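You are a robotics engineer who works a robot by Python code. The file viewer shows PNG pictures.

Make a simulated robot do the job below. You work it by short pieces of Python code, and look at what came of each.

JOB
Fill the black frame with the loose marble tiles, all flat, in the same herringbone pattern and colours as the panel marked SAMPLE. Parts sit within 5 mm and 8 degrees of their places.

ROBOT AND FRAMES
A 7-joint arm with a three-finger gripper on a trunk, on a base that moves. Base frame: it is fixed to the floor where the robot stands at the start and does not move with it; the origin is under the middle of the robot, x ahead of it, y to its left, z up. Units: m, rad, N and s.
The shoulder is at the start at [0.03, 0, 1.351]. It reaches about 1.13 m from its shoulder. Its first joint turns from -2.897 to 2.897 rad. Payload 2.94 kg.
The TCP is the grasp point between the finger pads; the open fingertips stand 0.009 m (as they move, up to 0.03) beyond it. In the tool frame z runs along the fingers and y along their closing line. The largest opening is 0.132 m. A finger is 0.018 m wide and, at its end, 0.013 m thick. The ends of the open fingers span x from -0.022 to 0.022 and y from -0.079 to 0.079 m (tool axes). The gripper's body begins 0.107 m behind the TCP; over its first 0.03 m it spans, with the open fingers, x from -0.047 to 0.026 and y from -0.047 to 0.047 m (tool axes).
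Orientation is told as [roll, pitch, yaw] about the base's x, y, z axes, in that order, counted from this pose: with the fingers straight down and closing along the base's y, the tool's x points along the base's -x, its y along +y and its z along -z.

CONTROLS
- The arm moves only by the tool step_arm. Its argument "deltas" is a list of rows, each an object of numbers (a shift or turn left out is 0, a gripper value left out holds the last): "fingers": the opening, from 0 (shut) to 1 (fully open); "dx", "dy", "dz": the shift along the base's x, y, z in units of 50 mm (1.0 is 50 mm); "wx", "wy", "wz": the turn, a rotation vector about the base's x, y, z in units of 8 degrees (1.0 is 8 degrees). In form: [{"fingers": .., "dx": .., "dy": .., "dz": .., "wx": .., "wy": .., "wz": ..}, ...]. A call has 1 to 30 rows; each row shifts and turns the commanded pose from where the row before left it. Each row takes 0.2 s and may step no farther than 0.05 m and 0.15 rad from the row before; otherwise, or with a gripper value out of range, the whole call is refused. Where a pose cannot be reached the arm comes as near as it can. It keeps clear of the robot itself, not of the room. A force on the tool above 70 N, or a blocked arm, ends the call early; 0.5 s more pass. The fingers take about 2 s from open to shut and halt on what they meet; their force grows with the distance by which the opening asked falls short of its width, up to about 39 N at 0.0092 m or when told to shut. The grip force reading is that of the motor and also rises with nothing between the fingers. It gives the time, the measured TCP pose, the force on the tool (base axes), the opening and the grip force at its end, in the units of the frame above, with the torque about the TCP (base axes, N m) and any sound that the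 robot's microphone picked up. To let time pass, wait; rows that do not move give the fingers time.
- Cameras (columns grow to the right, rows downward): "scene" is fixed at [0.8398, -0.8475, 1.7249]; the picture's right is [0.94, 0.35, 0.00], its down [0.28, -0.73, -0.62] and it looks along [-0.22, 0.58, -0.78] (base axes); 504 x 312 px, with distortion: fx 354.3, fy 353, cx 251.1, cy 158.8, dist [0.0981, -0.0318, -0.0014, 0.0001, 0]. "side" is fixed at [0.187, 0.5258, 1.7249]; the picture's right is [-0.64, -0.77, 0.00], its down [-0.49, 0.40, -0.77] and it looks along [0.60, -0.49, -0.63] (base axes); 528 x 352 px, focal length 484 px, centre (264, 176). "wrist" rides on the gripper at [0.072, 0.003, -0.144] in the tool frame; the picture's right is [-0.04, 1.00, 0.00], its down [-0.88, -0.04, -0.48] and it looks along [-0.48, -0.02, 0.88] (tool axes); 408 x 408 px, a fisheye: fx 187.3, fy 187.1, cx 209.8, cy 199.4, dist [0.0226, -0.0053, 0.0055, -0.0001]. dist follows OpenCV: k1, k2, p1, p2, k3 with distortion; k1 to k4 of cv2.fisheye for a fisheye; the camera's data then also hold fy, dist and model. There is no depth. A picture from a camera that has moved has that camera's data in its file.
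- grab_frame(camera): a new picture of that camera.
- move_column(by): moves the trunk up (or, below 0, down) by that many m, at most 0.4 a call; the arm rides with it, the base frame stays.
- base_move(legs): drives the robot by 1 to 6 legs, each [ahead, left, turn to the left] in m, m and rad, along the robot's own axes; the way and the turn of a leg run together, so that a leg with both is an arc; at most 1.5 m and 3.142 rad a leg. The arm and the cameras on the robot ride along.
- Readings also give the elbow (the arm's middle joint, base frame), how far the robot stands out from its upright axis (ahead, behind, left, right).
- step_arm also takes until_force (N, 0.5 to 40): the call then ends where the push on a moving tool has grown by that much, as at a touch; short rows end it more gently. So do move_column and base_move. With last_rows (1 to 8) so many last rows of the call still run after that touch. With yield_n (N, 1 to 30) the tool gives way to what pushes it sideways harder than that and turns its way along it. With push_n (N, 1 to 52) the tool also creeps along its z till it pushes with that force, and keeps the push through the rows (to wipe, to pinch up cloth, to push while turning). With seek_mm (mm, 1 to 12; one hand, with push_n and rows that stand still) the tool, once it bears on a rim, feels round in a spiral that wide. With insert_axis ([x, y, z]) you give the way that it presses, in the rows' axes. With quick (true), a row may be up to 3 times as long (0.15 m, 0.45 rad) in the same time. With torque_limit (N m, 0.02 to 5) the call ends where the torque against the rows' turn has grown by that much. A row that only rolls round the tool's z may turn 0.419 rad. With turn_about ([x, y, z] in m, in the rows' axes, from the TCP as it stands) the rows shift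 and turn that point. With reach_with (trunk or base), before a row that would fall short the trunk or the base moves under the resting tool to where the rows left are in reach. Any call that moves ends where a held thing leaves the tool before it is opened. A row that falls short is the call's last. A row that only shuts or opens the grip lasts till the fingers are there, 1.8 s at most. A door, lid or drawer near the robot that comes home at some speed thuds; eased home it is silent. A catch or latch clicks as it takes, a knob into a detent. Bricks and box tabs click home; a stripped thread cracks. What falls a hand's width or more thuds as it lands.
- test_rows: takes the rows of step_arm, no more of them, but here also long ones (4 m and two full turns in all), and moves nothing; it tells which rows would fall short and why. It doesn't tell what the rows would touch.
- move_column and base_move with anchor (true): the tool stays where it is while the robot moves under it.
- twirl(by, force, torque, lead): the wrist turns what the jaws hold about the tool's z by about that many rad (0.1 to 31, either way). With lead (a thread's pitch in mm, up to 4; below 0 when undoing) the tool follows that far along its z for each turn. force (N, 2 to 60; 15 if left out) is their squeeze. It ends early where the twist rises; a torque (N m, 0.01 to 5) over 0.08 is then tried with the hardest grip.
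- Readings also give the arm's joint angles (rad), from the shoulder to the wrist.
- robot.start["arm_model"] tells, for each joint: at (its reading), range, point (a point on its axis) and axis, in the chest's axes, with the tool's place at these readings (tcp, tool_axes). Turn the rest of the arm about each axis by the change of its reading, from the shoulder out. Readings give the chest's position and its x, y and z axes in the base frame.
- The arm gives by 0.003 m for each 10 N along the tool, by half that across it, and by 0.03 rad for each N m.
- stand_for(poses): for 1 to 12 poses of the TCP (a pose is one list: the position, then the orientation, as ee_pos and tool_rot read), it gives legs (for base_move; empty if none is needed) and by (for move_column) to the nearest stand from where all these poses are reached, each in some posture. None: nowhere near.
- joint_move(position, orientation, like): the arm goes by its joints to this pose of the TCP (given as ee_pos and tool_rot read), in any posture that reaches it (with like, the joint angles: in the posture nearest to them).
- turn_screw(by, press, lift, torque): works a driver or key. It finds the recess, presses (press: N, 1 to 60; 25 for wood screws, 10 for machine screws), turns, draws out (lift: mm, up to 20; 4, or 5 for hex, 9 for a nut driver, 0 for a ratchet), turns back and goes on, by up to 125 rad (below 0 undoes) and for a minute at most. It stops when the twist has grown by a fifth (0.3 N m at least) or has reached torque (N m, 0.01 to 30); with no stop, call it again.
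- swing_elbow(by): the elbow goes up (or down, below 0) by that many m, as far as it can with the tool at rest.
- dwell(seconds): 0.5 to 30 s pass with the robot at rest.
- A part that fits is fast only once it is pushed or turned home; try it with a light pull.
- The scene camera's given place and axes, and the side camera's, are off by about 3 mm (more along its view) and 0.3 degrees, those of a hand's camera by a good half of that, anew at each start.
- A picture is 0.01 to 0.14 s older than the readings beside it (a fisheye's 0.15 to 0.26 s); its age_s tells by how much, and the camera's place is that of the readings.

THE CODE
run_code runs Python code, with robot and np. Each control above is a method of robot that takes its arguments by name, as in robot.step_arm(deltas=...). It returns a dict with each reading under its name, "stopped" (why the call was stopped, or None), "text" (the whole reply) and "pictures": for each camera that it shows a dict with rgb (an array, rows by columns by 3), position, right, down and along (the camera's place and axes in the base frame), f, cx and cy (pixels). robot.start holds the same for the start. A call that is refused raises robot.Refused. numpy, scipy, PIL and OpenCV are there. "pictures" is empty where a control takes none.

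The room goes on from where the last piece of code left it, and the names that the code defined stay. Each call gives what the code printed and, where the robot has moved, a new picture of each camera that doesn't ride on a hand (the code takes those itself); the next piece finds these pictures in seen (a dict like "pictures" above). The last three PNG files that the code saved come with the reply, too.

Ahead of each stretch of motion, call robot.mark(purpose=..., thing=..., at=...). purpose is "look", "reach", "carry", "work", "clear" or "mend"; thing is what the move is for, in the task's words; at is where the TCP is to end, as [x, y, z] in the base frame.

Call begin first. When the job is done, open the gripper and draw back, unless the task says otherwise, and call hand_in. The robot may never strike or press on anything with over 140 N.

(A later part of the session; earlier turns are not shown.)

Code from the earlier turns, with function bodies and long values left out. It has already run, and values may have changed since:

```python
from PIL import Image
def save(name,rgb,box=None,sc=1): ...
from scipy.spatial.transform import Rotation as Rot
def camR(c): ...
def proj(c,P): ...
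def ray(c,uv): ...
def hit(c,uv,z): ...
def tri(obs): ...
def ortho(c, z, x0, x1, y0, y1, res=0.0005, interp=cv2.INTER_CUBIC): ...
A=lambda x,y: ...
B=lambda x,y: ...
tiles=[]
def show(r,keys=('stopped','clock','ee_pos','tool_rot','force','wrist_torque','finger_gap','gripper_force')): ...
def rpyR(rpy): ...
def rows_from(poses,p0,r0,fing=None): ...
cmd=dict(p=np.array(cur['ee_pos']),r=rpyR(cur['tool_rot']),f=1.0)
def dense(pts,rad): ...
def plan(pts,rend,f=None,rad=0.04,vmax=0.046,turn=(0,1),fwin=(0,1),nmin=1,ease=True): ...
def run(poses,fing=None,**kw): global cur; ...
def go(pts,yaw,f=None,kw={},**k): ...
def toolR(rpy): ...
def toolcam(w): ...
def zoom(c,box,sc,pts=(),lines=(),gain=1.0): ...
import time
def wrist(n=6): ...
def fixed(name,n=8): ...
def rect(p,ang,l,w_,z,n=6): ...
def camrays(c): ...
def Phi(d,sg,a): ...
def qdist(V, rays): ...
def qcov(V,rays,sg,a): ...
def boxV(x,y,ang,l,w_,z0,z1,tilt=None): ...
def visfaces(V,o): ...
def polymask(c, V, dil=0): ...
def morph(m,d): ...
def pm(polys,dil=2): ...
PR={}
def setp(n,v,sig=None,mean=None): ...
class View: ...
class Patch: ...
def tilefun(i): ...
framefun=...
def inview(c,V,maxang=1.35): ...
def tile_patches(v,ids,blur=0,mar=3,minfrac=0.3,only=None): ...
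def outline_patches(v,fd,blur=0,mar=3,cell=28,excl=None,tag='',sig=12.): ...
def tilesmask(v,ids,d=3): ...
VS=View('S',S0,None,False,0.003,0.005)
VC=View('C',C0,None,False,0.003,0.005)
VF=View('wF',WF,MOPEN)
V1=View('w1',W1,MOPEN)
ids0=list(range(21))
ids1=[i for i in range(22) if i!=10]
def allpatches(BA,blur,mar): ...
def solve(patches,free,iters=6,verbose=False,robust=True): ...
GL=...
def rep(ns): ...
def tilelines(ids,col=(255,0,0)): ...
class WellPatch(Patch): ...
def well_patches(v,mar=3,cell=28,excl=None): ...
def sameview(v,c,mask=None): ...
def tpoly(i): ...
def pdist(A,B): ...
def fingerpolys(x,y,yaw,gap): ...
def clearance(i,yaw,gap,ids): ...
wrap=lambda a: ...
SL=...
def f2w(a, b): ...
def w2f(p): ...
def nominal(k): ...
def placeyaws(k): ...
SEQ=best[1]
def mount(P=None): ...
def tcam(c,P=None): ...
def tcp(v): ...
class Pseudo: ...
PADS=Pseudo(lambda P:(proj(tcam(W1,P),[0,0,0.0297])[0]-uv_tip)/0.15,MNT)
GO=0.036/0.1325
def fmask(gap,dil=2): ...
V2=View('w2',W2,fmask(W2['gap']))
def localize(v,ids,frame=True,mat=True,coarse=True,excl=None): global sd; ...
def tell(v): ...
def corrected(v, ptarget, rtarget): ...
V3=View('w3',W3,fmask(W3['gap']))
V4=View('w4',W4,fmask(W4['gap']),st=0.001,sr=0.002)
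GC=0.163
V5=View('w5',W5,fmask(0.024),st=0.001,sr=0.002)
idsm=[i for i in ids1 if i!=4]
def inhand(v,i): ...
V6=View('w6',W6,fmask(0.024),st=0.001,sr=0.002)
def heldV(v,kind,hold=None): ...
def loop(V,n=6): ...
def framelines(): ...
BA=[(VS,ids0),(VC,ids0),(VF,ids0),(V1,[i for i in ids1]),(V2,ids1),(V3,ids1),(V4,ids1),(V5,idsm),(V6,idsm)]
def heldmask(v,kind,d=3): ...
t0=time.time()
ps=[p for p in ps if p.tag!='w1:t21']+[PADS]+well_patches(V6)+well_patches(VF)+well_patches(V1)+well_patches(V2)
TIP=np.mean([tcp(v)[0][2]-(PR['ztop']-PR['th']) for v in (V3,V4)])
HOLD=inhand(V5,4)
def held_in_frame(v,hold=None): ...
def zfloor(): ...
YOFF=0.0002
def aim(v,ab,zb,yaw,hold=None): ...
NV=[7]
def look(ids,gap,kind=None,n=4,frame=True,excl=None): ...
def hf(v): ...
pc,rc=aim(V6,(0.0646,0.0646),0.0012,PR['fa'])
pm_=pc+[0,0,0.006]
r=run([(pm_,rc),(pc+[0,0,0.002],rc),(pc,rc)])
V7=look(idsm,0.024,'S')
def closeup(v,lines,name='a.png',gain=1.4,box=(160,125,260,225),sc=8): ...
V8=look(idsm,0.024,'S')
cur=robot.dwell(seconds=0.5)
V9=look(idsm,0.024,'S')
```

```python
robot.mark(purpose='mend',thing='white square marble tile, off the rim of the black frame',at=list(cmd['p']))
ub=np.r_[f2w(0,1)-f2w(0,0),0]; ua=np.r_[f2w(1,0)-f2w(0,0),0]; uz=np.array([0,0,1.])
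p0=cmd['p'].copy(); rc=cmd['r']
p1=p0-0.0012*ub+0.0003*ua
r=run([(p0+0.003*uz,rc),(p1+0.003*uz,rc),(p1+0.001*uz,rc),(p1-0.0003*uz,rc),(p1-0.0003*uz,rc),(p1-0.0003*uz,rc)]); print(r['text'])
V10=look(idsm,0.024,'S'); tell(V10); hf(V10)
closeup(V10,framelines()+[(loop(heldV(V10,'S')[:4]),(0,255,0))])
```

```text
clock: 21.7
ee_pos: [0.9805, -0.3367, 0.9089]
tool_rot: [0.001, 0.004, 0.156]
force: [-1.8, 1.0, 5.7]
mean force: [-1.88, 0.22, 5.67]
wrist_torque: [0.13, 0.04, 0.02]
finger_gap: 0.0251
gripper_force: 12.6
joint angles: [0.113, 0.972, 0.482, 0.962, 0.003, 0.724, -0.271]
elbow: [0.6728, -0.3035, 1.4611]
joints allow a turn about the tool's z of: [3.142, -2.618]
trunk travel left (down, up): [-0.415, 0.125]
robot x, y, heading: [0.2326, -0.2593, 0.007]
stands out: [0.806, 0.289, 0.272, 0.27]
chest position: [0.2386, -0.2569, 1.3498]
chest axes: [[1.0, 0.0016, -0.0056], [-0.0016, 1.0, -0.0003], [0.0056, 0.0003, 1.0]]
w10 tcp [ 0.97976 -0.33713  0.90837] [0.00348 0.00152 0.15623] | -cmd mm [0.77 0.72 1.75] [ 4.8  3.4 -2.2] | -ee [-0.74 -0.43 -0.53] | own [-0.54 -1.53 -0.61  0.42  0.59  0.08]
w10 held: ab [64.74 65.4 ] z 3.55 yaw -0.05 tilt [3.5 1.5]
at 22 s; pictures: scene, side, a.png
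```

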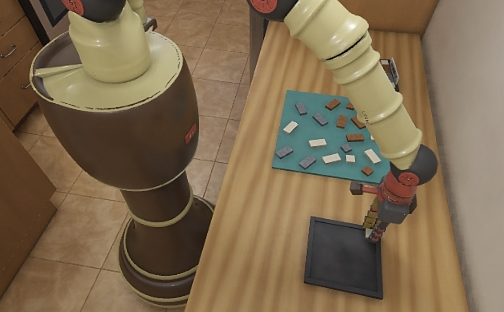

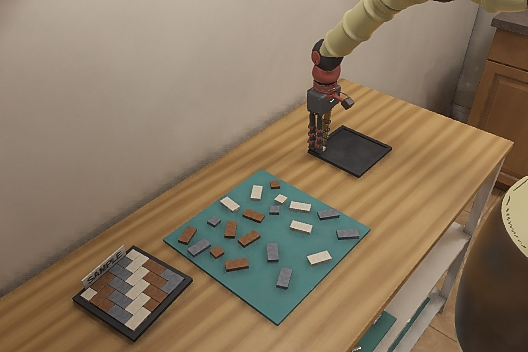

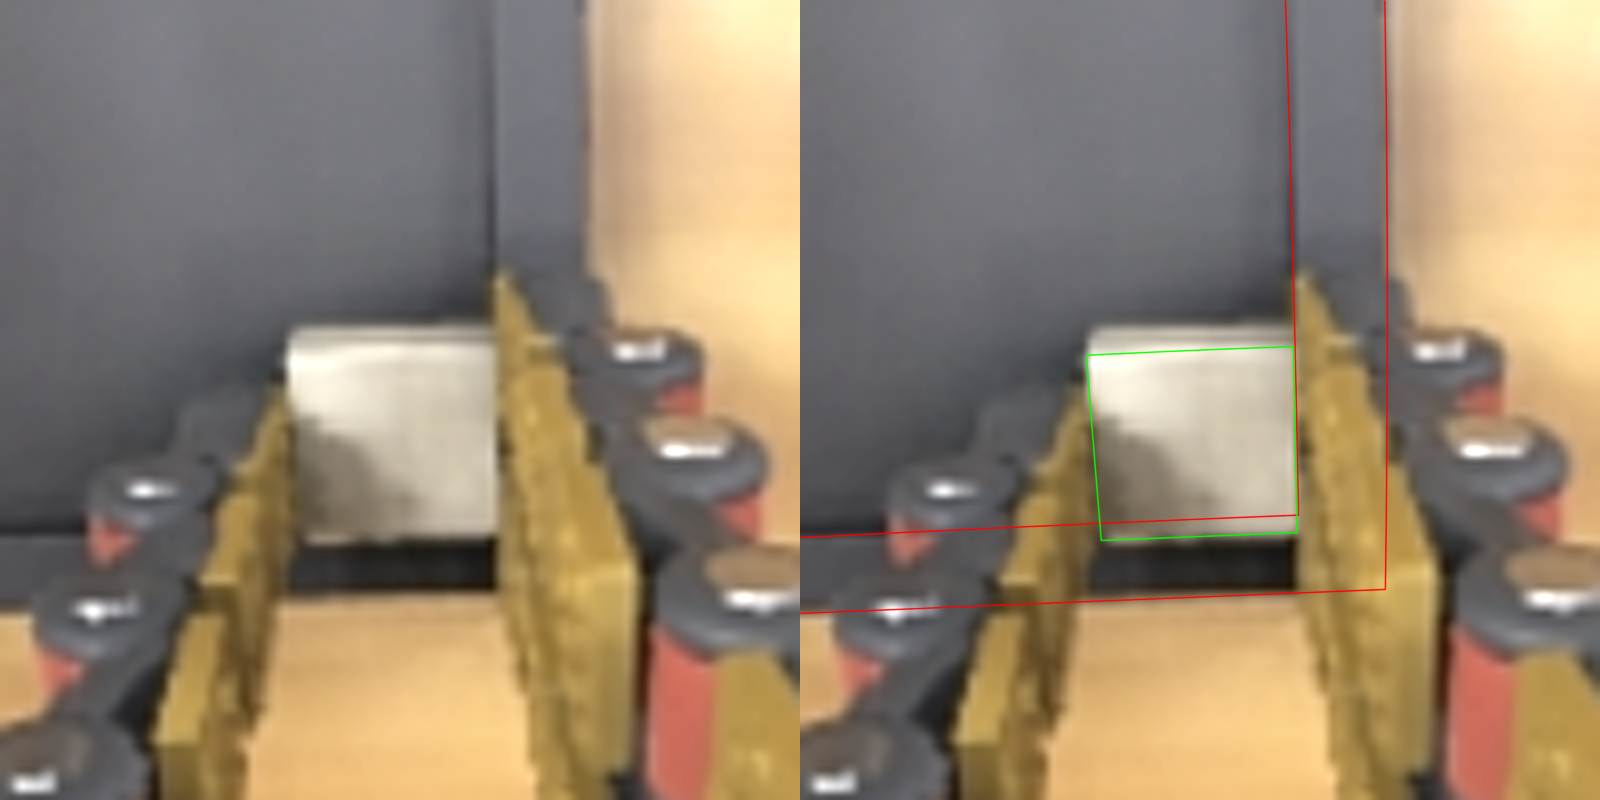

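```python
p0=cmd['p'].copy(); rc=cmd['r']
p1=p0-0.003*ub-0.0012*ua
r=run([(p0+0.003*uz,rc),((p0+p1)/2+0.0035*uz,rc),(p1+0.0035*uz,rc),(p1+0.002*uz,rc),(p1+0.0005*uz,rc),(p1-0.0003*uz,rc),(p1-0.0003*uz,rc),(p1-0.0003*uz,rc)]); print(r['text'])
V11=look(idsm,0.024,'S'); tell(V11); hf(V11)
closeup(V11,framelines()+[(loop(heldV(V11,'S')[:4]),(0,255,0))])
```

```text
clock: 23.5
ee_pos: [0.979, -0.3417, 0.9056]
tool_rot: [-0.001, 0.004, 0.156]
force: [0.6, -0.1, -0.6]
mean force: [0.03, 0.13, -0.36]
wrist_torque: [-0.01, -0.01, 0.0]
finger_gap: 0.0251
gripper_force: 12.7
joint angles: [0.119, 0.967, 0.487, 0.967, 0.0, 0.716, -0.272]
elbow: [0.6685, -0.3042, 1.4617]
joints allow a turn about the tool's z of: [3.142, -2.618]
trunk travel left (down, up): [-0.415, 0.125]
robot x, y, heading: [0.2326, -0.2593, 0.007]
stands out: [0.804, 0.289, 0.272, 0.27]
chest position: [0.2413, -0.2571, 1.3499]
chest axes: [[1.0, 0.0016, -0.0067], [-0.0016, 1.0, -0.0002], [0.0067, 0.0002, 1.0]]
w11 tcp [ 0.97807 -0.34129  0.90558] [0.00203 0.00209 0.15606] | -cmd mm [-0.2  -0.28 -0.74] [ 3.3  3.8 -2.3] | -ee [-0.93  0.41 -0.02] | own [-1.68 -1.66  0.54  2.63  1.32  1.09]
w11 held: ab [62.4 61.5] z 0.75 yaw -0.06 tilt [2.  2.1]
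at 24 s; pictures: scene, side, a.png
```

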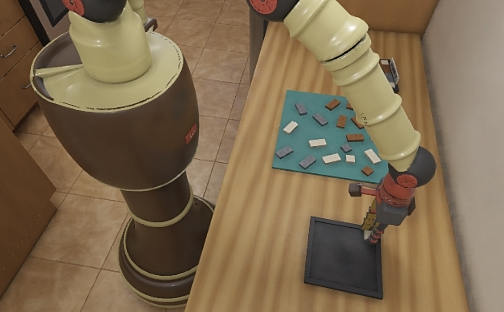

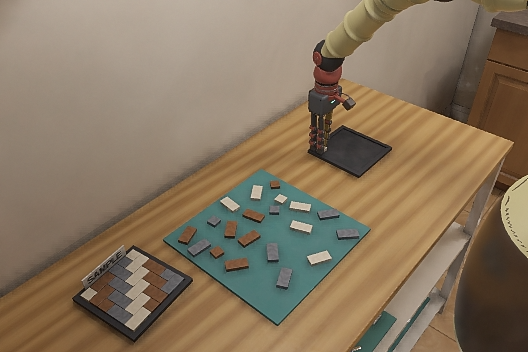

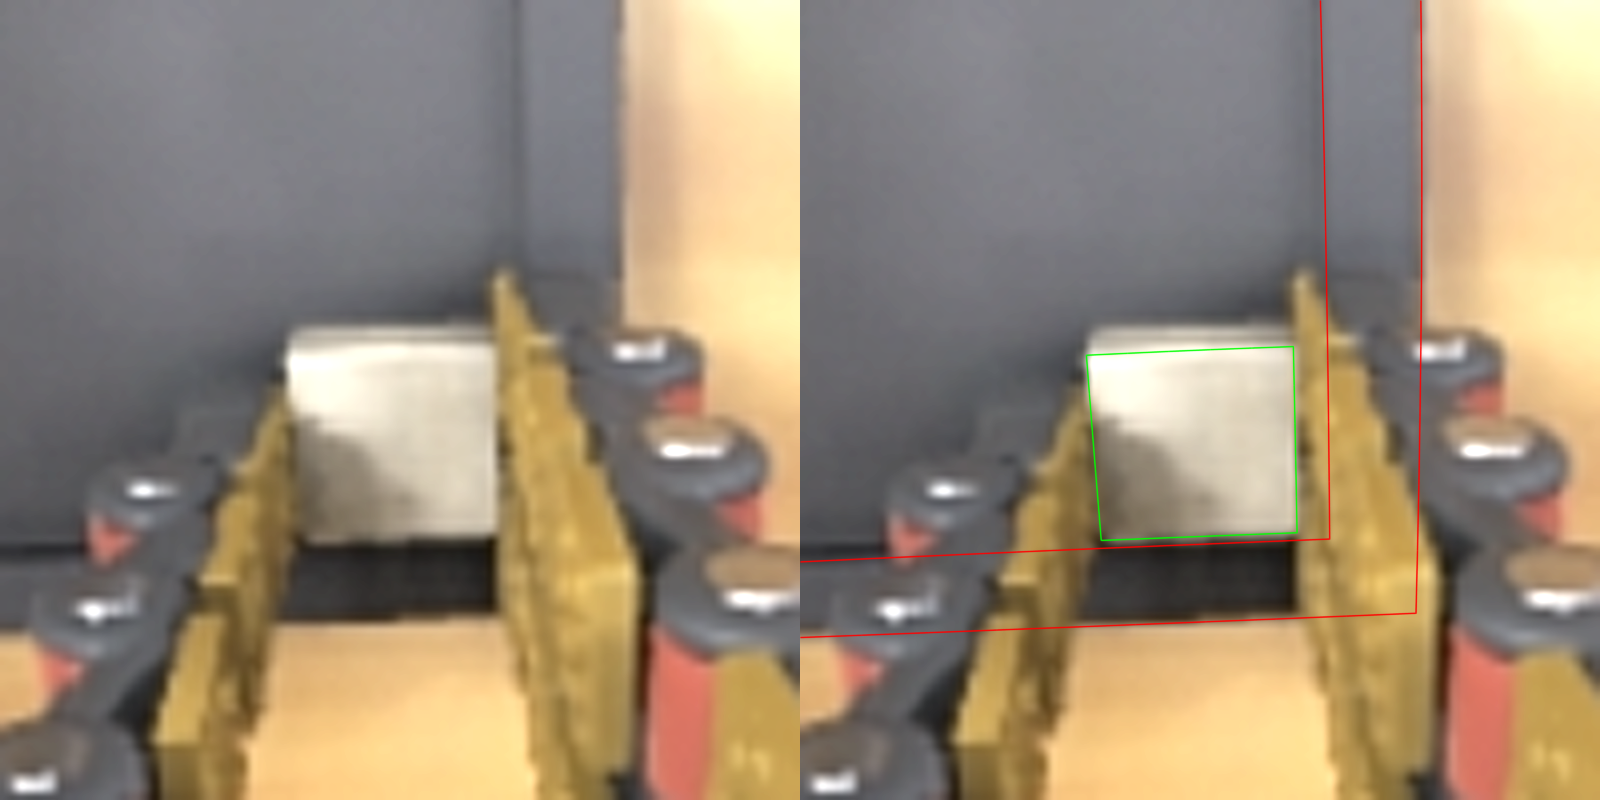

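```python
robot.mark(purpose='carry',thing='white square marble tile to the far left corner of the black frame',at=[0.980,-0.3372,0.9056])
def ramp(p1,r1,n,still=2):
    p0=cmd['p']; rv=(r1*cmd['r'].inv()).as_rotvec()
    return [(p0+(p1-p0)*(j+1)/n,Rot.from_rotvec(rv*(j+1)/n)*cmd['r']) for j in range(n)]+[(p1,r1)]*still
p1=cmd['p']+(0.0652-0.0624)*ua+(0.0651-0.0615)*ub+0.0002*uz
r=run(ramp(p1,cmd['r'],3)); print(r['text'])
V12=look(idsm,0.024,'S'); tell(V12); hf(V12)
closeup(V12,framelines()+[(loop(heldV(V12,'S')[:4]),(0,255,0))])
```

```text
clock: 24.7
ee_pos: [0.9819, -0.3379, 0.9048]
tool_rot: [-0.001, 0.004, 0.156]
force: [0.4, 0.1, -0.1]
mean force: [0.16, -0.19, -0.44]
wrist_torque: [-0.03, 0.01, 0.01]
finger_gap: 0.0251
gripper_force: 12.8
joint angles: [0.113, 0.972, 0.483, 0.962, 0.0, 0.721, -0.267]
elbow: [0.6712, -0.3035, 1.4614]
joints allow a turn about the tool's z of: [3.142, -2.618]
trunk travel left (down, up): [-0.415, 0.125]
robot x, y, heading: [0.2326, -0.2593, 0.007]
stands out: [0.806, 0.289, 0.272, 0.27]
chest position: [0.2413, -0.2572, 1.3499]
chest axes: [[1.0, 0.0016, -0.0068], [-0.0016, 1.0, -0.0002], [0.0068, 0.0002, 1.0]]
w12 tcp [ 0.98045 -0.33725  0.90583] [0.00149 0.00209 0.15615] | -cmd mm [-0.02 -0.24 -0.69] [ 2.8  3.7 -2.3] | -ee [-1.45  0.65  1.03] | own [-0.21  0.05 -0.12  0.91 -0.45 -0.92]
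w12 held: ab [65.38 65.1 ] z 1.0 yaw -0.05 tilt [1.5 2.1]
at 25 s; pictures: scene, side, a.png
```

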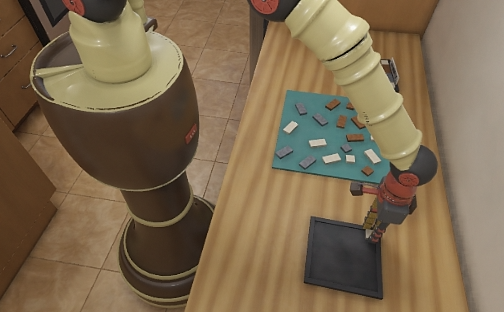

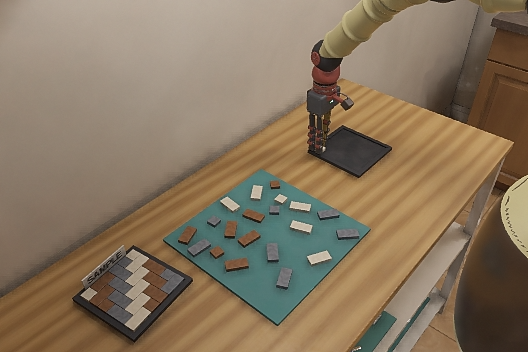

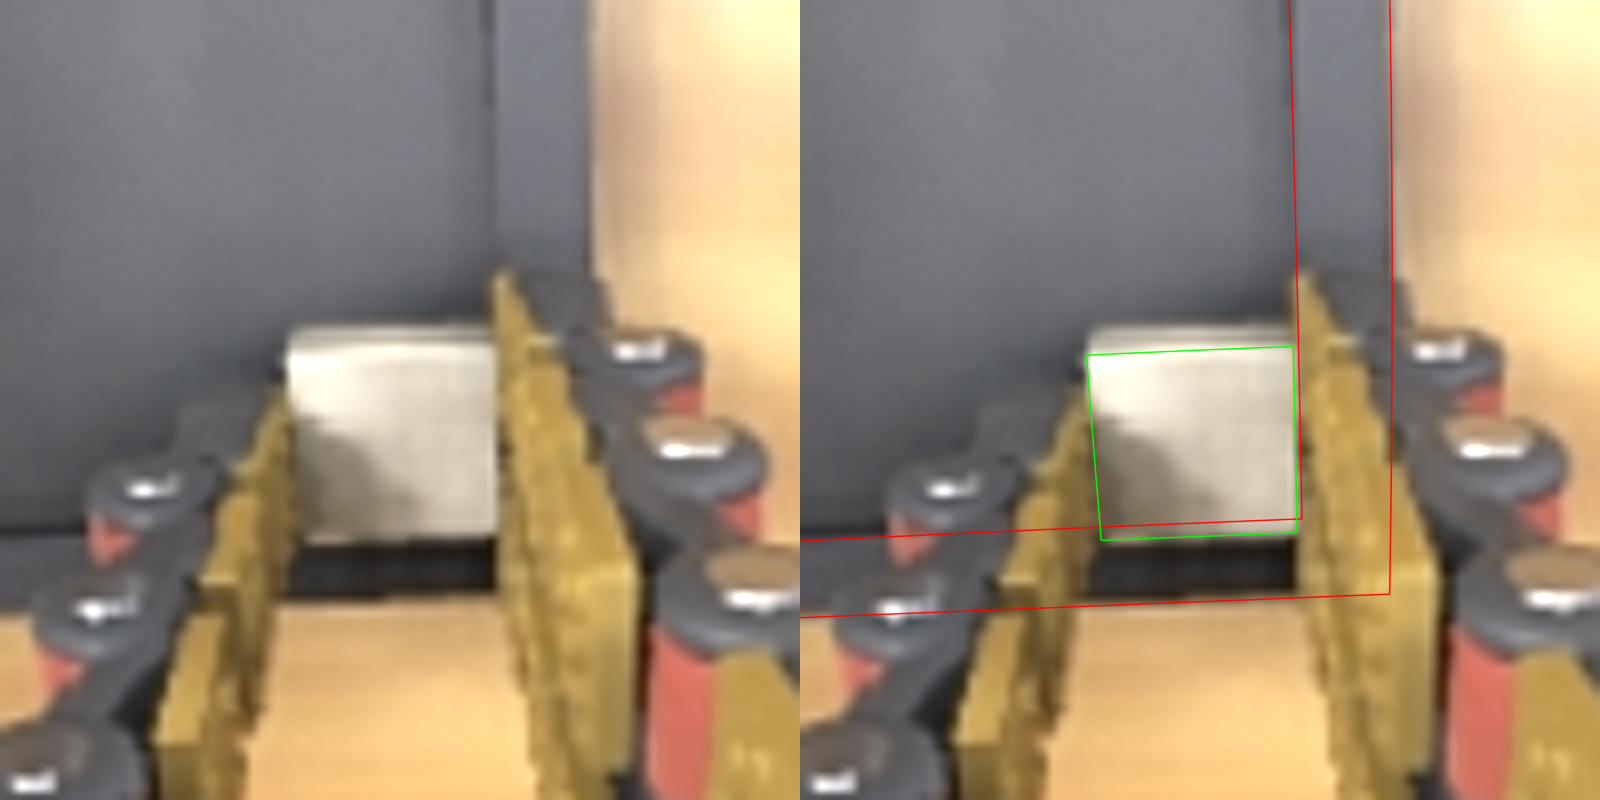

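```python
PLACED=[]
def slotfun(k):
    sl=SL[k]; b='bias'+sl[0]
    def f(P):
        c,s_=np.cos(P['fa']),np.sin(P['fa']); a,bb=P[f's{k}a'],P[f's{k}b']
        la=P['tl'] if sl[4]=='V' else P['tw']; lb=P['tl'] if sl[4]=='H' else P['tw']; z=P['ztab']+0.0061
        return boxV(P['fx']+a*c-bb*s_,P['fy']+a*s_+bb*c,P['fa']+P[f's{k}r'],la+P[b],lb+P[b],z,z+P['th'])
    return f,[f's{k}a',f's{k}b',f's{k}r']
class Multi(Patch):
    def __init__(s,view,ks,idx,blur=0,tag='',sig=12.):
        s.ks=ks; s.funs=[slotfun(k)[0] for k in ks]
        Patch.__init__(s,view,s.funs[0],[n for k in ks for n in slotfun(k)[1]],idx,blur,tag,sig)
        o=view.pose(PR)[1]; s.fs=[visfaces(f(PR),o) for f in s.funs]
    def res(s,P):
        Rw,o=s.v.pose(P); Vs=[(f(P)-o)@Rw for f in s.funs]
        tops=[qcov(V[:4],s.rays,s.sg,s.a) for V in Vs]; rest=1-sum(tops); cols=[]; reg=[]
        for t in tops: cols+=[t,t*s.uv[:,0],t*s.uv[:,1]]; reg+=[0.01,0.3,0.3]
        for V,fs in zip(Vs,s.fs):
            for f in fs:
                c=np.minimum(qcov(V[f],s.rays,s.sg,s.a),np.maximum(rest,0)); rest=rest-c; cols.append(c); reg.append(0.25)
        cols+=[rest,rest*s.uv[:,0],rest*s.uv[:,1]]; reg+=[0.1,0.3,0.3]
        A=np.stack(cols,1); reg=np.array(reg); mean=np.zeros((len(reg),3)); mean[3*len(tops):-2]=45
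        Aw=A*s.w[:,None]; Iw=s.I*s.w[:,None]
        col=np.linalg.solve(Aw.T@Aw+np.diag(reg**2),Aw.T@Iw+(reg**2)[:,None]*mean); s.col=col
        return np.r_[(Aw@col-Iw).ravel(),(reg[:,None]*(col-mean)).ravel()]/s.sig
def slot_patches(v,ks,allk=None,blur=0,mar=3):
    allk=PLACED if allk is None else allk; c=v.cam(); out=[]
    M={k:polymask(c,slotfun(k)[0](PR)) for k in allk}; fm=polymask(c,framefun[0](PR)[:4],-2)
    for k in ks:
        V=slotfun(k)[0](PR); reg=morph(M[k],mar)&~polymask(c,V[:4],-(mar+1))&~v.mask&fm
        if reg.sum()<60: continue
        nb=[k]+[j for j in allk if j!=k and (morph(M[j],2)&reg).sum()>0]
        out.append(Multi(v,nb,np.flatnonzero(reg),blur,tag=f'{v.name}:s{k}',sig=16.))
    return out
def setslot(k,ab,rot,sig=0.0006):
    setp(f's{k}a',ab[0],sig); setp(f's{k}b',ab[1],sig); setp(f's{k}r',rot,0.02)
    if k not in PLACED: PLACED.append(k)
def slotlines(ks=None,col=(255,0,0)):
    out=[]
    for k in (PLACED if ks is None else ks):
        P=dict(PR); P.update(biasW=0,biasB=0,biasG=0); out.append((loop(slotfun(k)[0](P)[:4]),col))
    return out
def slotrep(ks=None):
    print('; '.join(f"{k}: {PR[f's{k}a']*1e3:.2f},{PR[f's{k}b']*1e3:.2f},{np.degrees(PR[f's{k}r']):.1f}" for k in (PLACED if ks is None else ks)))
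robot.mark(purpose='clear',thing='white square marble tile',at=list(cmd['p']))
r=run([(cmd['p'],cmd['r'])]*3,[GO]*3); show(r)
V13=look(idsm,cur['finger_gap']); tell(V13)
setslot(0,held_in_frame(V12)[0],0)
for blur in (0.8,0): sd=solve(slot_patches(V13,[0],blur=blur),slotfun(0)[1],5)
slotrep(); rep(slotfun(0)[1])
closeup(V13,framelines()+slotlines(col=(0,255,0)))
```

```text
{'stopped': None, 'clock': 25.9, 'ee_pos': [0.9824, -0.3378, 0.9051], 'tool_rot': [-0.001, 0.004, 0.156], 'force': [-0.3, -0.1, 0.8], 'wrist_torque': [0.02, 0.0, -0.01], 'finger_gap': 0.0359, 'gripper_force': 0.1}
w13 tcp [ 0.98105 -0.33715  0.90608] [0.00157 0.00352 0.15597] | -cmd mm [ 0.58 -0.14 -0.44] [ 2.6  5.1 -2.4] | -ee [-1.35  0.65  0.98] | own [ 0.09 -0.92 -0.46 -1.2  -0.14  1.29]
0: 65.65,65.50,0.1
s0a 0.06565(0.03), s0b 0.06550(0.02), s0r 0.00237(2.07)
at 26 s; pictures: scene, side, a.png
```

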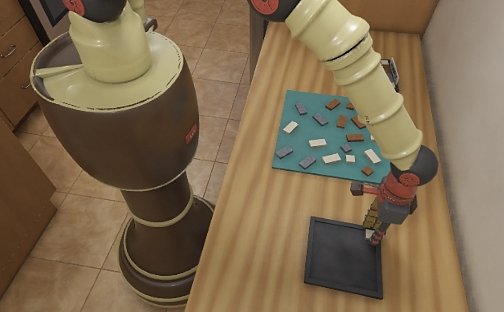

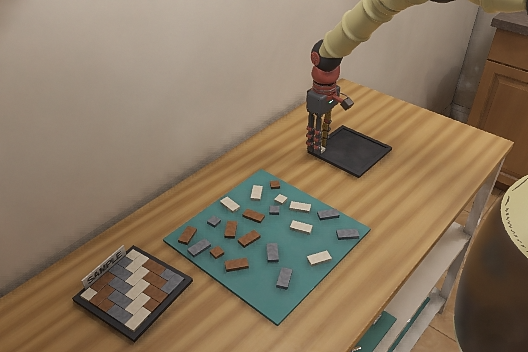

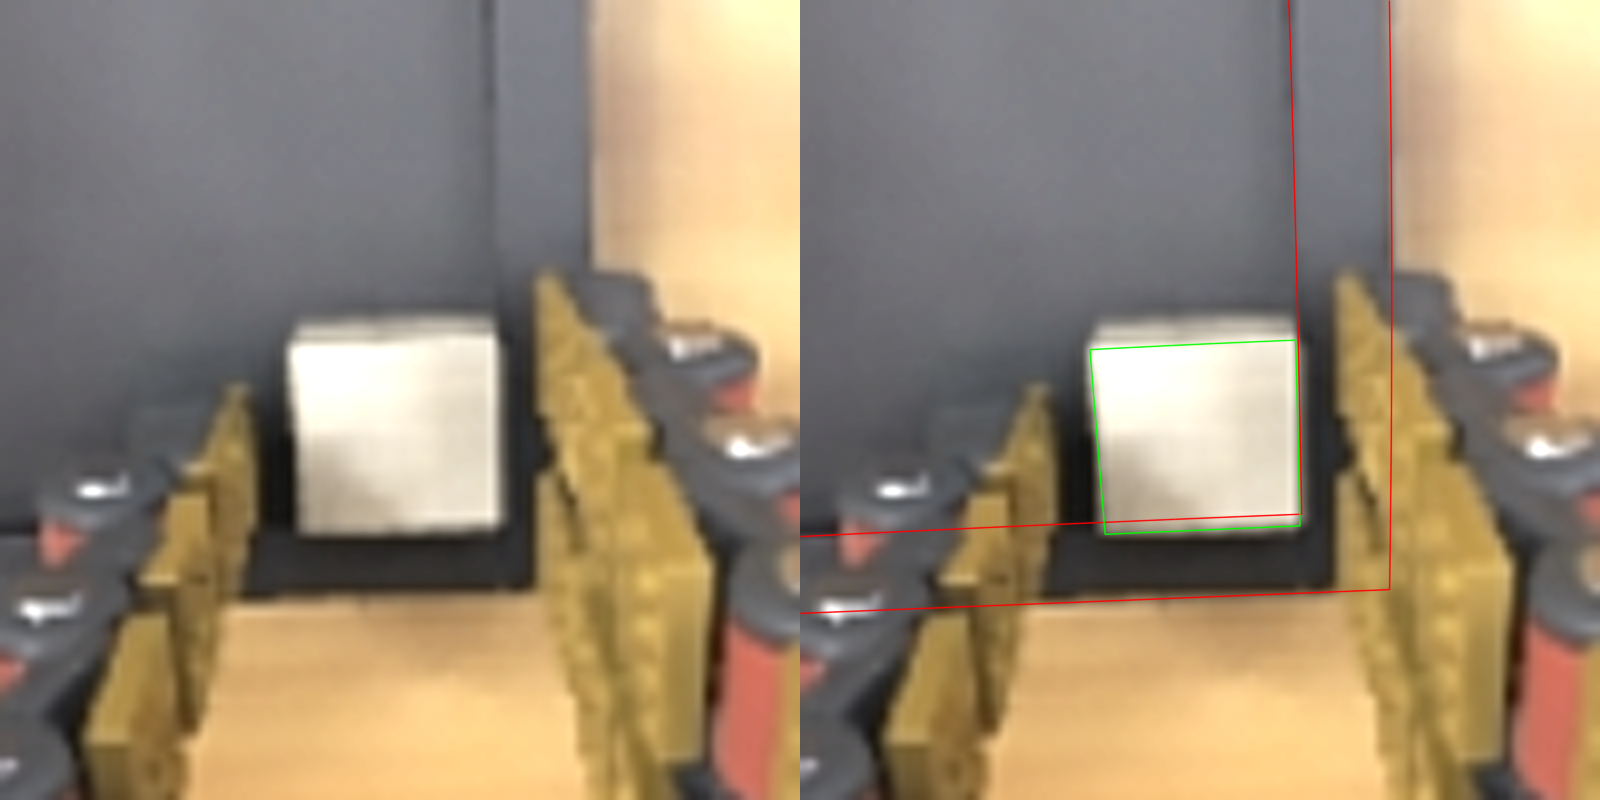

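```python
YOFF=0.0005
MAT=[i for i in ids1 if i!=4]
ZC=0.948
def go2(pts,yaw,f=None,still=2,**k):
    rend=rpyR([0,0,yaw]) if np.isscalar(yaw) else yaw
    poses,fing=plan(pts,rend,f,**k)
    poses=poses+[poses[-1]]*still
    if fing is not None: fing=list(fing)+[fing[-1]]*still
    return run(poses,fing)
NAME={'W':'white','B':'brown','G':'grey'}
def tname(k): return f"{NAME[SL[k][0]]} {'square' if SL[k][1]=='S' else 'long'} marble tile"
def tyaw(i,near):
    n=2 if tiles[i]['kind']=='L' else 4; st=2*np.pi/n
    return PR[f't{i}a']+np.round((near-PR[f't{i}a'])/st)*st
def gpoint(i,yaw,off=0.0): return np.array([PR[f't{i}x']+off*np.cos(yaw),PR[f't{i}y']+off*np.sin(yaw)])
def check(r):
    assert r['stopped'] is None, r['text']
    if 'sound' in r['text'].lower() or 'heard' in r['text'].lower(): print(r['text'])
ST={}
def reach(k,off=0.0):
    i,yg,yp,_=SEQ[k]; yaw=tyaw(i,yg); xy=gpoint(i,yaw,off); p0=cmd['p']
    robot.mark(purpose='reach',thing=tname(k),at=[xy[0],xy[1],0.905])
    r=go2([[p0[0],p0[1],ZC],[xy[0],xy[1],ZC],[xy[0],xy[1],0.921]],yaw,rad=0.025,vmax=0.045,turn=(0.08,0.88)); check(r)
    v=look(MAT,cur['finger_gap']); tell(v); ST['hover']=v
    bad=[(p.tag,round(float(p.rms),1)) for p in v.ps if p.rms>14 and ':t' in p.tag]
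    old=np.array([PR[f't{i}x'],PR[f't{i}y'],PR[f't{i}a']])
    tp=tile_patches(v,MAT,0,3,only=[i]); solve(tp,[f't{i}x',f't{i}y',f't{i}a'],5)
    d=np.array([PR[f't{i}x'],PR[f't{i}y'],PR[f't{i}a']])-old
    print('tile',i,'refit mm/mrad',(d*1e3).round(2),'rms',round(float(tp[0].rms),1),'bad',bad)
    ok=np.abs(d[:2]).max()<0.0012 and tp[0].rms<16 and not [b for b in bad if not b[0].endswith(f':t{i}')]
    if ok:
        for n,o_,dd in zip('xya',old,d): PR[f't{i}{n}']=o_+0.6*dd
    return ok
DEPTH=0.0036
def grasp(k,off=0.0):
    global HOLD
    i,yg,yp,_=SEQ[k]; yaw=tyaw(i,yg); v=ST['hover']; rt=rpyR([0,0,yaw])
    pt=np.r_[gpoint(i,yaw,off),PR['ztop']-DEPTH+TIP]-rt.apply([0,YOFF,0])
    pc,rc=corrected(v,pt,rt)
    p0=cmd['p']; mid=lambda f,z:np.r_[p0[:2]+(pc-p0)[:2]*f,pc[2]+z]
    r=run([(mid(0.8,0.010),rc),(mid(1,0.004),rc),(mid(1,0.001),rc),(pc,rc),(pc,rc),(pc,rc)],[None,None,None,None,GC,GC]); check(r)
    MAT.remove(i)
    w=wrist(4); v=View(f'w{NV[0]}',w,fmask(0.024),st=0.001,sr=0.002); NV[0]+=1
    v.mask=v.mask|tilesmask(v,[i],4); v.ps=localize(v,MAT); v.ids=list(MAT); tell(v); ST['grasp']=v
    HOLD=inhand(v,i); HOLD[1]=YOFF
    print('gap',r['finger_gap'],'grip',r['gripper_force'],'force',r['force'],'HOLD',(HOLD*1e3).round(2),'depth',round((PR['ztop']-(tcp(v)[0][2]-TIP))*1e3,2))
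    return 0.0235<r['finger_gap']<0.0265 and r['gripper_force']>6
ok=reach(1); print(ok)
Image.fromarray(zoom(ST['hover'].cam(),np.array([0,0,408,300]),3,lines=tilelines(MAT))).save('a.png')
if ok:
    print(grasp(1)); v=ST['grasp']; closeup(v,[(loop(heldV(v,'L')[:4]),(0,255,0))],'b.png',gain=1.1)
```

```text
w14 tcp [ 0.88197 -0.00926  0.9214 ] [ 0.00217 -0.00003  0.40314] | -cmd mm [-0.5   0.69  0.4 ] [ 2.   0.8 -2.6] | -ee [-0.83  1.04 -0.5 ] | own [ 0.18 -0.54 -1.69  1.51  0.55  1.89]
tile 8 refit mm/mrad [ 0.03  0.27 -5.05] rms 12.1 bad []
True
w15 tcp [ 0.88311 -0.01103  0.90518] [-0.00806 -0.00236  0.40273] | -cmd mm [-0.07 -0.08  0.6 ] [-4.5 -4.5 -2.5] | -ee [0.11 0.87 0.38] | own [ 0.22 -0.06 -1.11 -0.23 -3.62  1.55]
gap 0.025 grip 11.2 force [0.4, -1.2, -0.2] HOLD [ -0.18   0.5  -37.1 ] depth 3.4
True
at 32 s; pictures: scene, side, a.png, b.png
```

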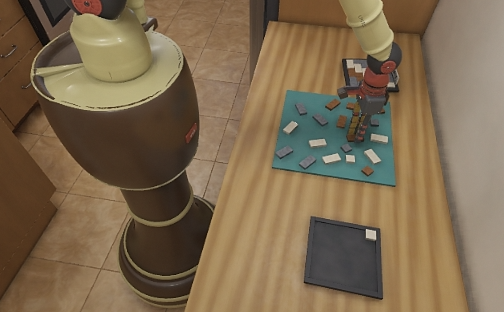

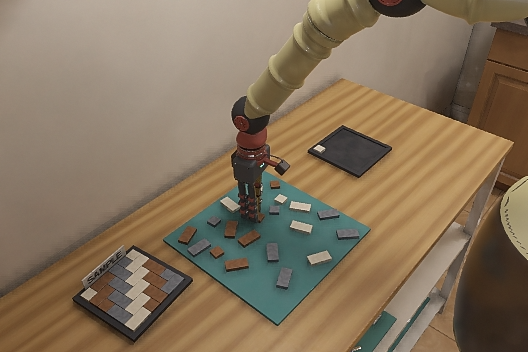

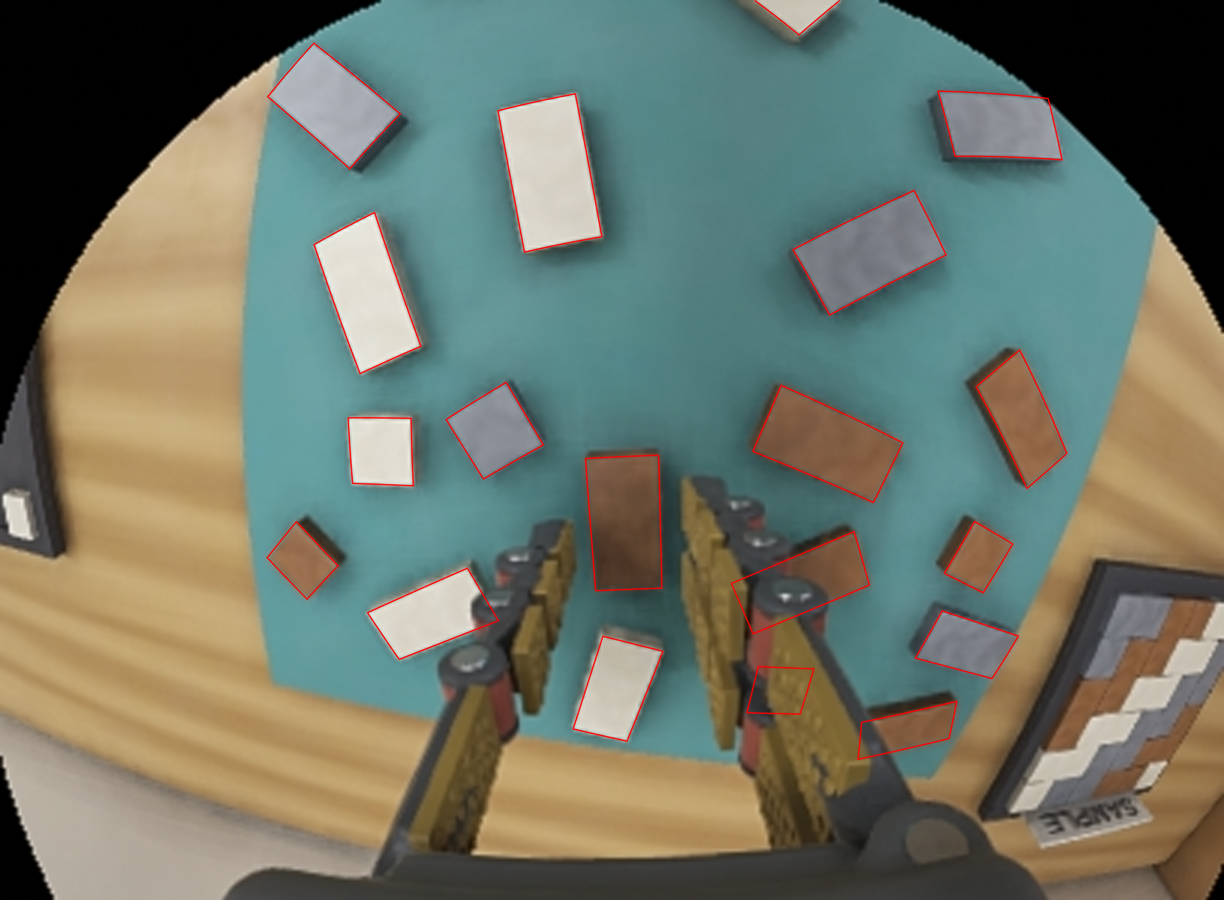

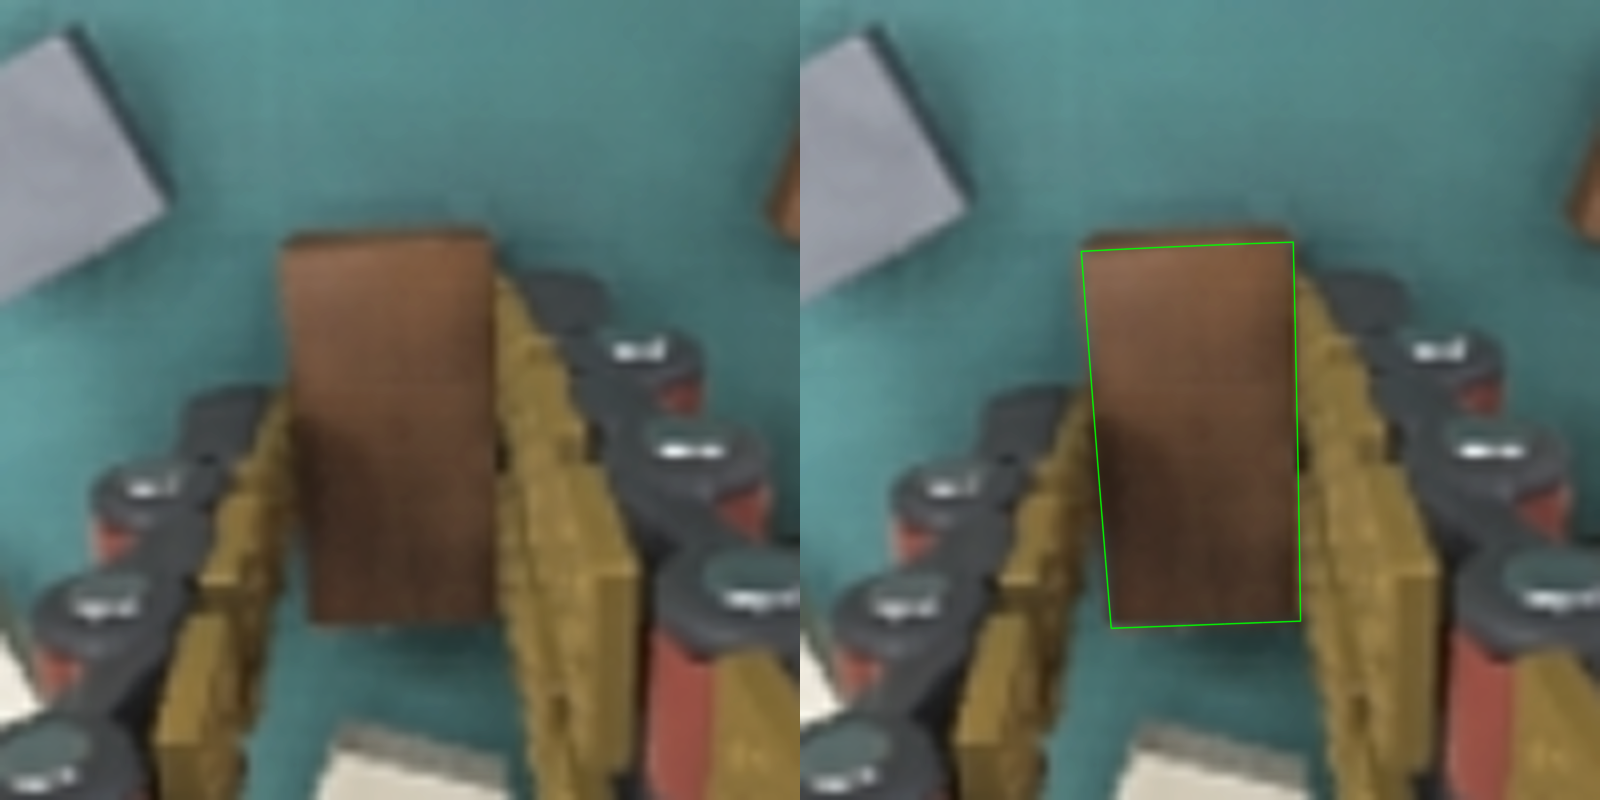

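```python
def corrected(v,ptarget,rtarget):
    p,r_=tcp(v); return v.c['cmd']+(np.array(ptarget)-p), Rot.from_rotvec([0,-0.0005,0.0015])*rtarget
def sdims(k): return (0.051 if SL[k][4]=='V' else 0.025, 0.051 if SL[k][4]=='H' else 0.025)
def scorners(k):
    la,lb=sdims(k); return boxV(PR[f's{k}a'],PR[f's{k}b'],PR[f's{k}r'],la,lb,0,0)[:4,:2]
HW=0.0785
def limits(k):
    d=np.array(sdims(k)); n=nominal(k); hi=HW-d/2; lo=-HW+d/2
    for j in PLACED:
        if j==k: continue
        dj=np.array(sdims(j)); nj=nominal(j); C=scorners(j)
        for ax in (0,1):
            o=1-ax
            if nj[ax]>n[ax]+0.01 and abs(nj[o]-n[o])<(d[o]+dj[o])/2-0.005:
                e=C[np.argsort(C[:,ax])[:2]]; e=e[np.argsort(e[:,o])]
                edge=np.interp([n[o]-d[o]/2,n[o]+d[o]/2],e[:,o],e[:,ax]).min()
                hi[ax]=min(hi[ax],edge-d[ax]/2)
    return lo,hi
GAP=0.0006
def target(k):
    lo,hi=limits(k); n=nominal(k); t=np.minimum(hi-GAP,n+0.0024); e=np.zeros(2)
    for ax in (0,1):
        last=n[ax]-lo[ax]<0.005
        if last: t[ax]=(lo[ax]+hi[ax])/2; e[ax]=t[ax]
        else: e[ax]=min(t[ax],hi[ax]-0.0022)
    return t,e,lo,hi
def under(k,yaw,ab):
    F=[f for f in fingerpolys(ab[0]-0,ab[1]-0,yaw-PR['fa'],0.038)]
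    h=0.0
    if max(np.abs(f).max() for f in F)>HW-0.002: h=0.0050
    for j in PLACED:
        if j!=k and min(pdist(f,scorners(j)) for f in F)<0.0012: h=0.0092
    return h
def hab(yaw): 
    return Rot.from_euler('z',yaw-PR['fa']).apply(HOLD)[:2]
def fitslots(vs,ks,coarse=False):
    global sd
    for blur in ((0.8,0) if coarse else (0,)):
        ps=[p for v in vs for p in slot_patches(v,ks,blur=blur)]
        if ps: sd=solve(ps,[n for k in ks for n in slotfun(k)[1]],4)
    return ps
def lookf(gap,kind=None):
    w=wrist(4); v=View(f'w{NV[0]}',w,fmask(gap),st=0.001,sr=0.002); NV[0]+=1
    if kind: v.mask=v.mask|heldmask(v,kind,4)
    for blur,mar,it in ((1.2,4,3),(0,3,4)):
        v.ps=outline_patches(v,framefun,blur,mar,tag='fr')
        solve(v.ps,v.own,it)
    if kind: v.mask=fmask(gap)|heldmask(v,kind,2)
    return v
def carry(k):
    i,yg,yp,_=SEQ[k]; yp=PR['fa']+np.round((yp-PR['fa'])/(np.pi/2))*np.pi/2; ST['yp']=yp
    t,e,lo,hi=target(k); rt=rpyR([0,0,yp]); ph=np.r_[f2w(*e),zfloor()+0.0135]-rt.apply(HOLD); p0=cmd['p']
    robot.mark(purpose='carry',thing=tname(k)+' to its place in the black frame',at=list(np.r_[f2w(*t),zfloor()+0.003]-rt.apply(HOLD)))
    r=go2([[p0[0],p0[1],ZC],[ph[0],ph[1],ZC],ph],yp,rad=0.025,vmax=0.045,turn=(0.08,0.88),still=3); check(r)
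    v=lookf(0.024,SL[k][1]); ST['over']=v; tell(v); hf(v)
    print('gap',r['finger_gap'],'grip',r['gripper_force'],'target',(t*1e3).round(2),'entry',(e*1e3).round(2),'free',((hi-lo)*1e3).round(1),'nominal',(nominal(k)*1e3).round(1))
    return 0.0235<r['finger_gap']<0.0265
def pic(v,k,name,held=True):
    L=framelines()[:1]+slotlines()+([(loop(heldV(v,SL[k][1])[:4]),(0,255,0))] if held else [])
    closeup(v,L,name,gain=1.3,box=(150,115,270,225),sc=7)
print(carry(1)); pic(ST['over'],1,'a.png')
v=ST['over']; Image.fromarray(zoom(v.cam(),np.array([0,0,408,300]),3,lines=framelines()+slotlines(),gain=1.2)).save('b.png')
old=dict(PR); fitslots([v],[0]); slotrep(); PR.update(old)
```

```text
w16 tcp [ 0.98644 -0.3786   0.91789] [ 0.00031 -0.00384  1.72995] | -cmd mm [ 1.28 -2.21 -0.9 ] [3.7 0.9 2. ] | -ee [ 0.64 -1.4   1.19] | own [ 0.63 -2.   -1.48  3.24 -1.2  -1.02]
w16 held: ab [64.71 23.03] z 12.6 yaw 90.12 tilt [ 0.3 -3.8]
gap 0.025 grip 11.7 target [65.4  26.87] entry [63.8  25.27] free [132.   80.5] nominal [65. 26.]
True
0: 65.30,66.01,0.3
at 36 s; pictures: scene, side, a.png, b.png
```

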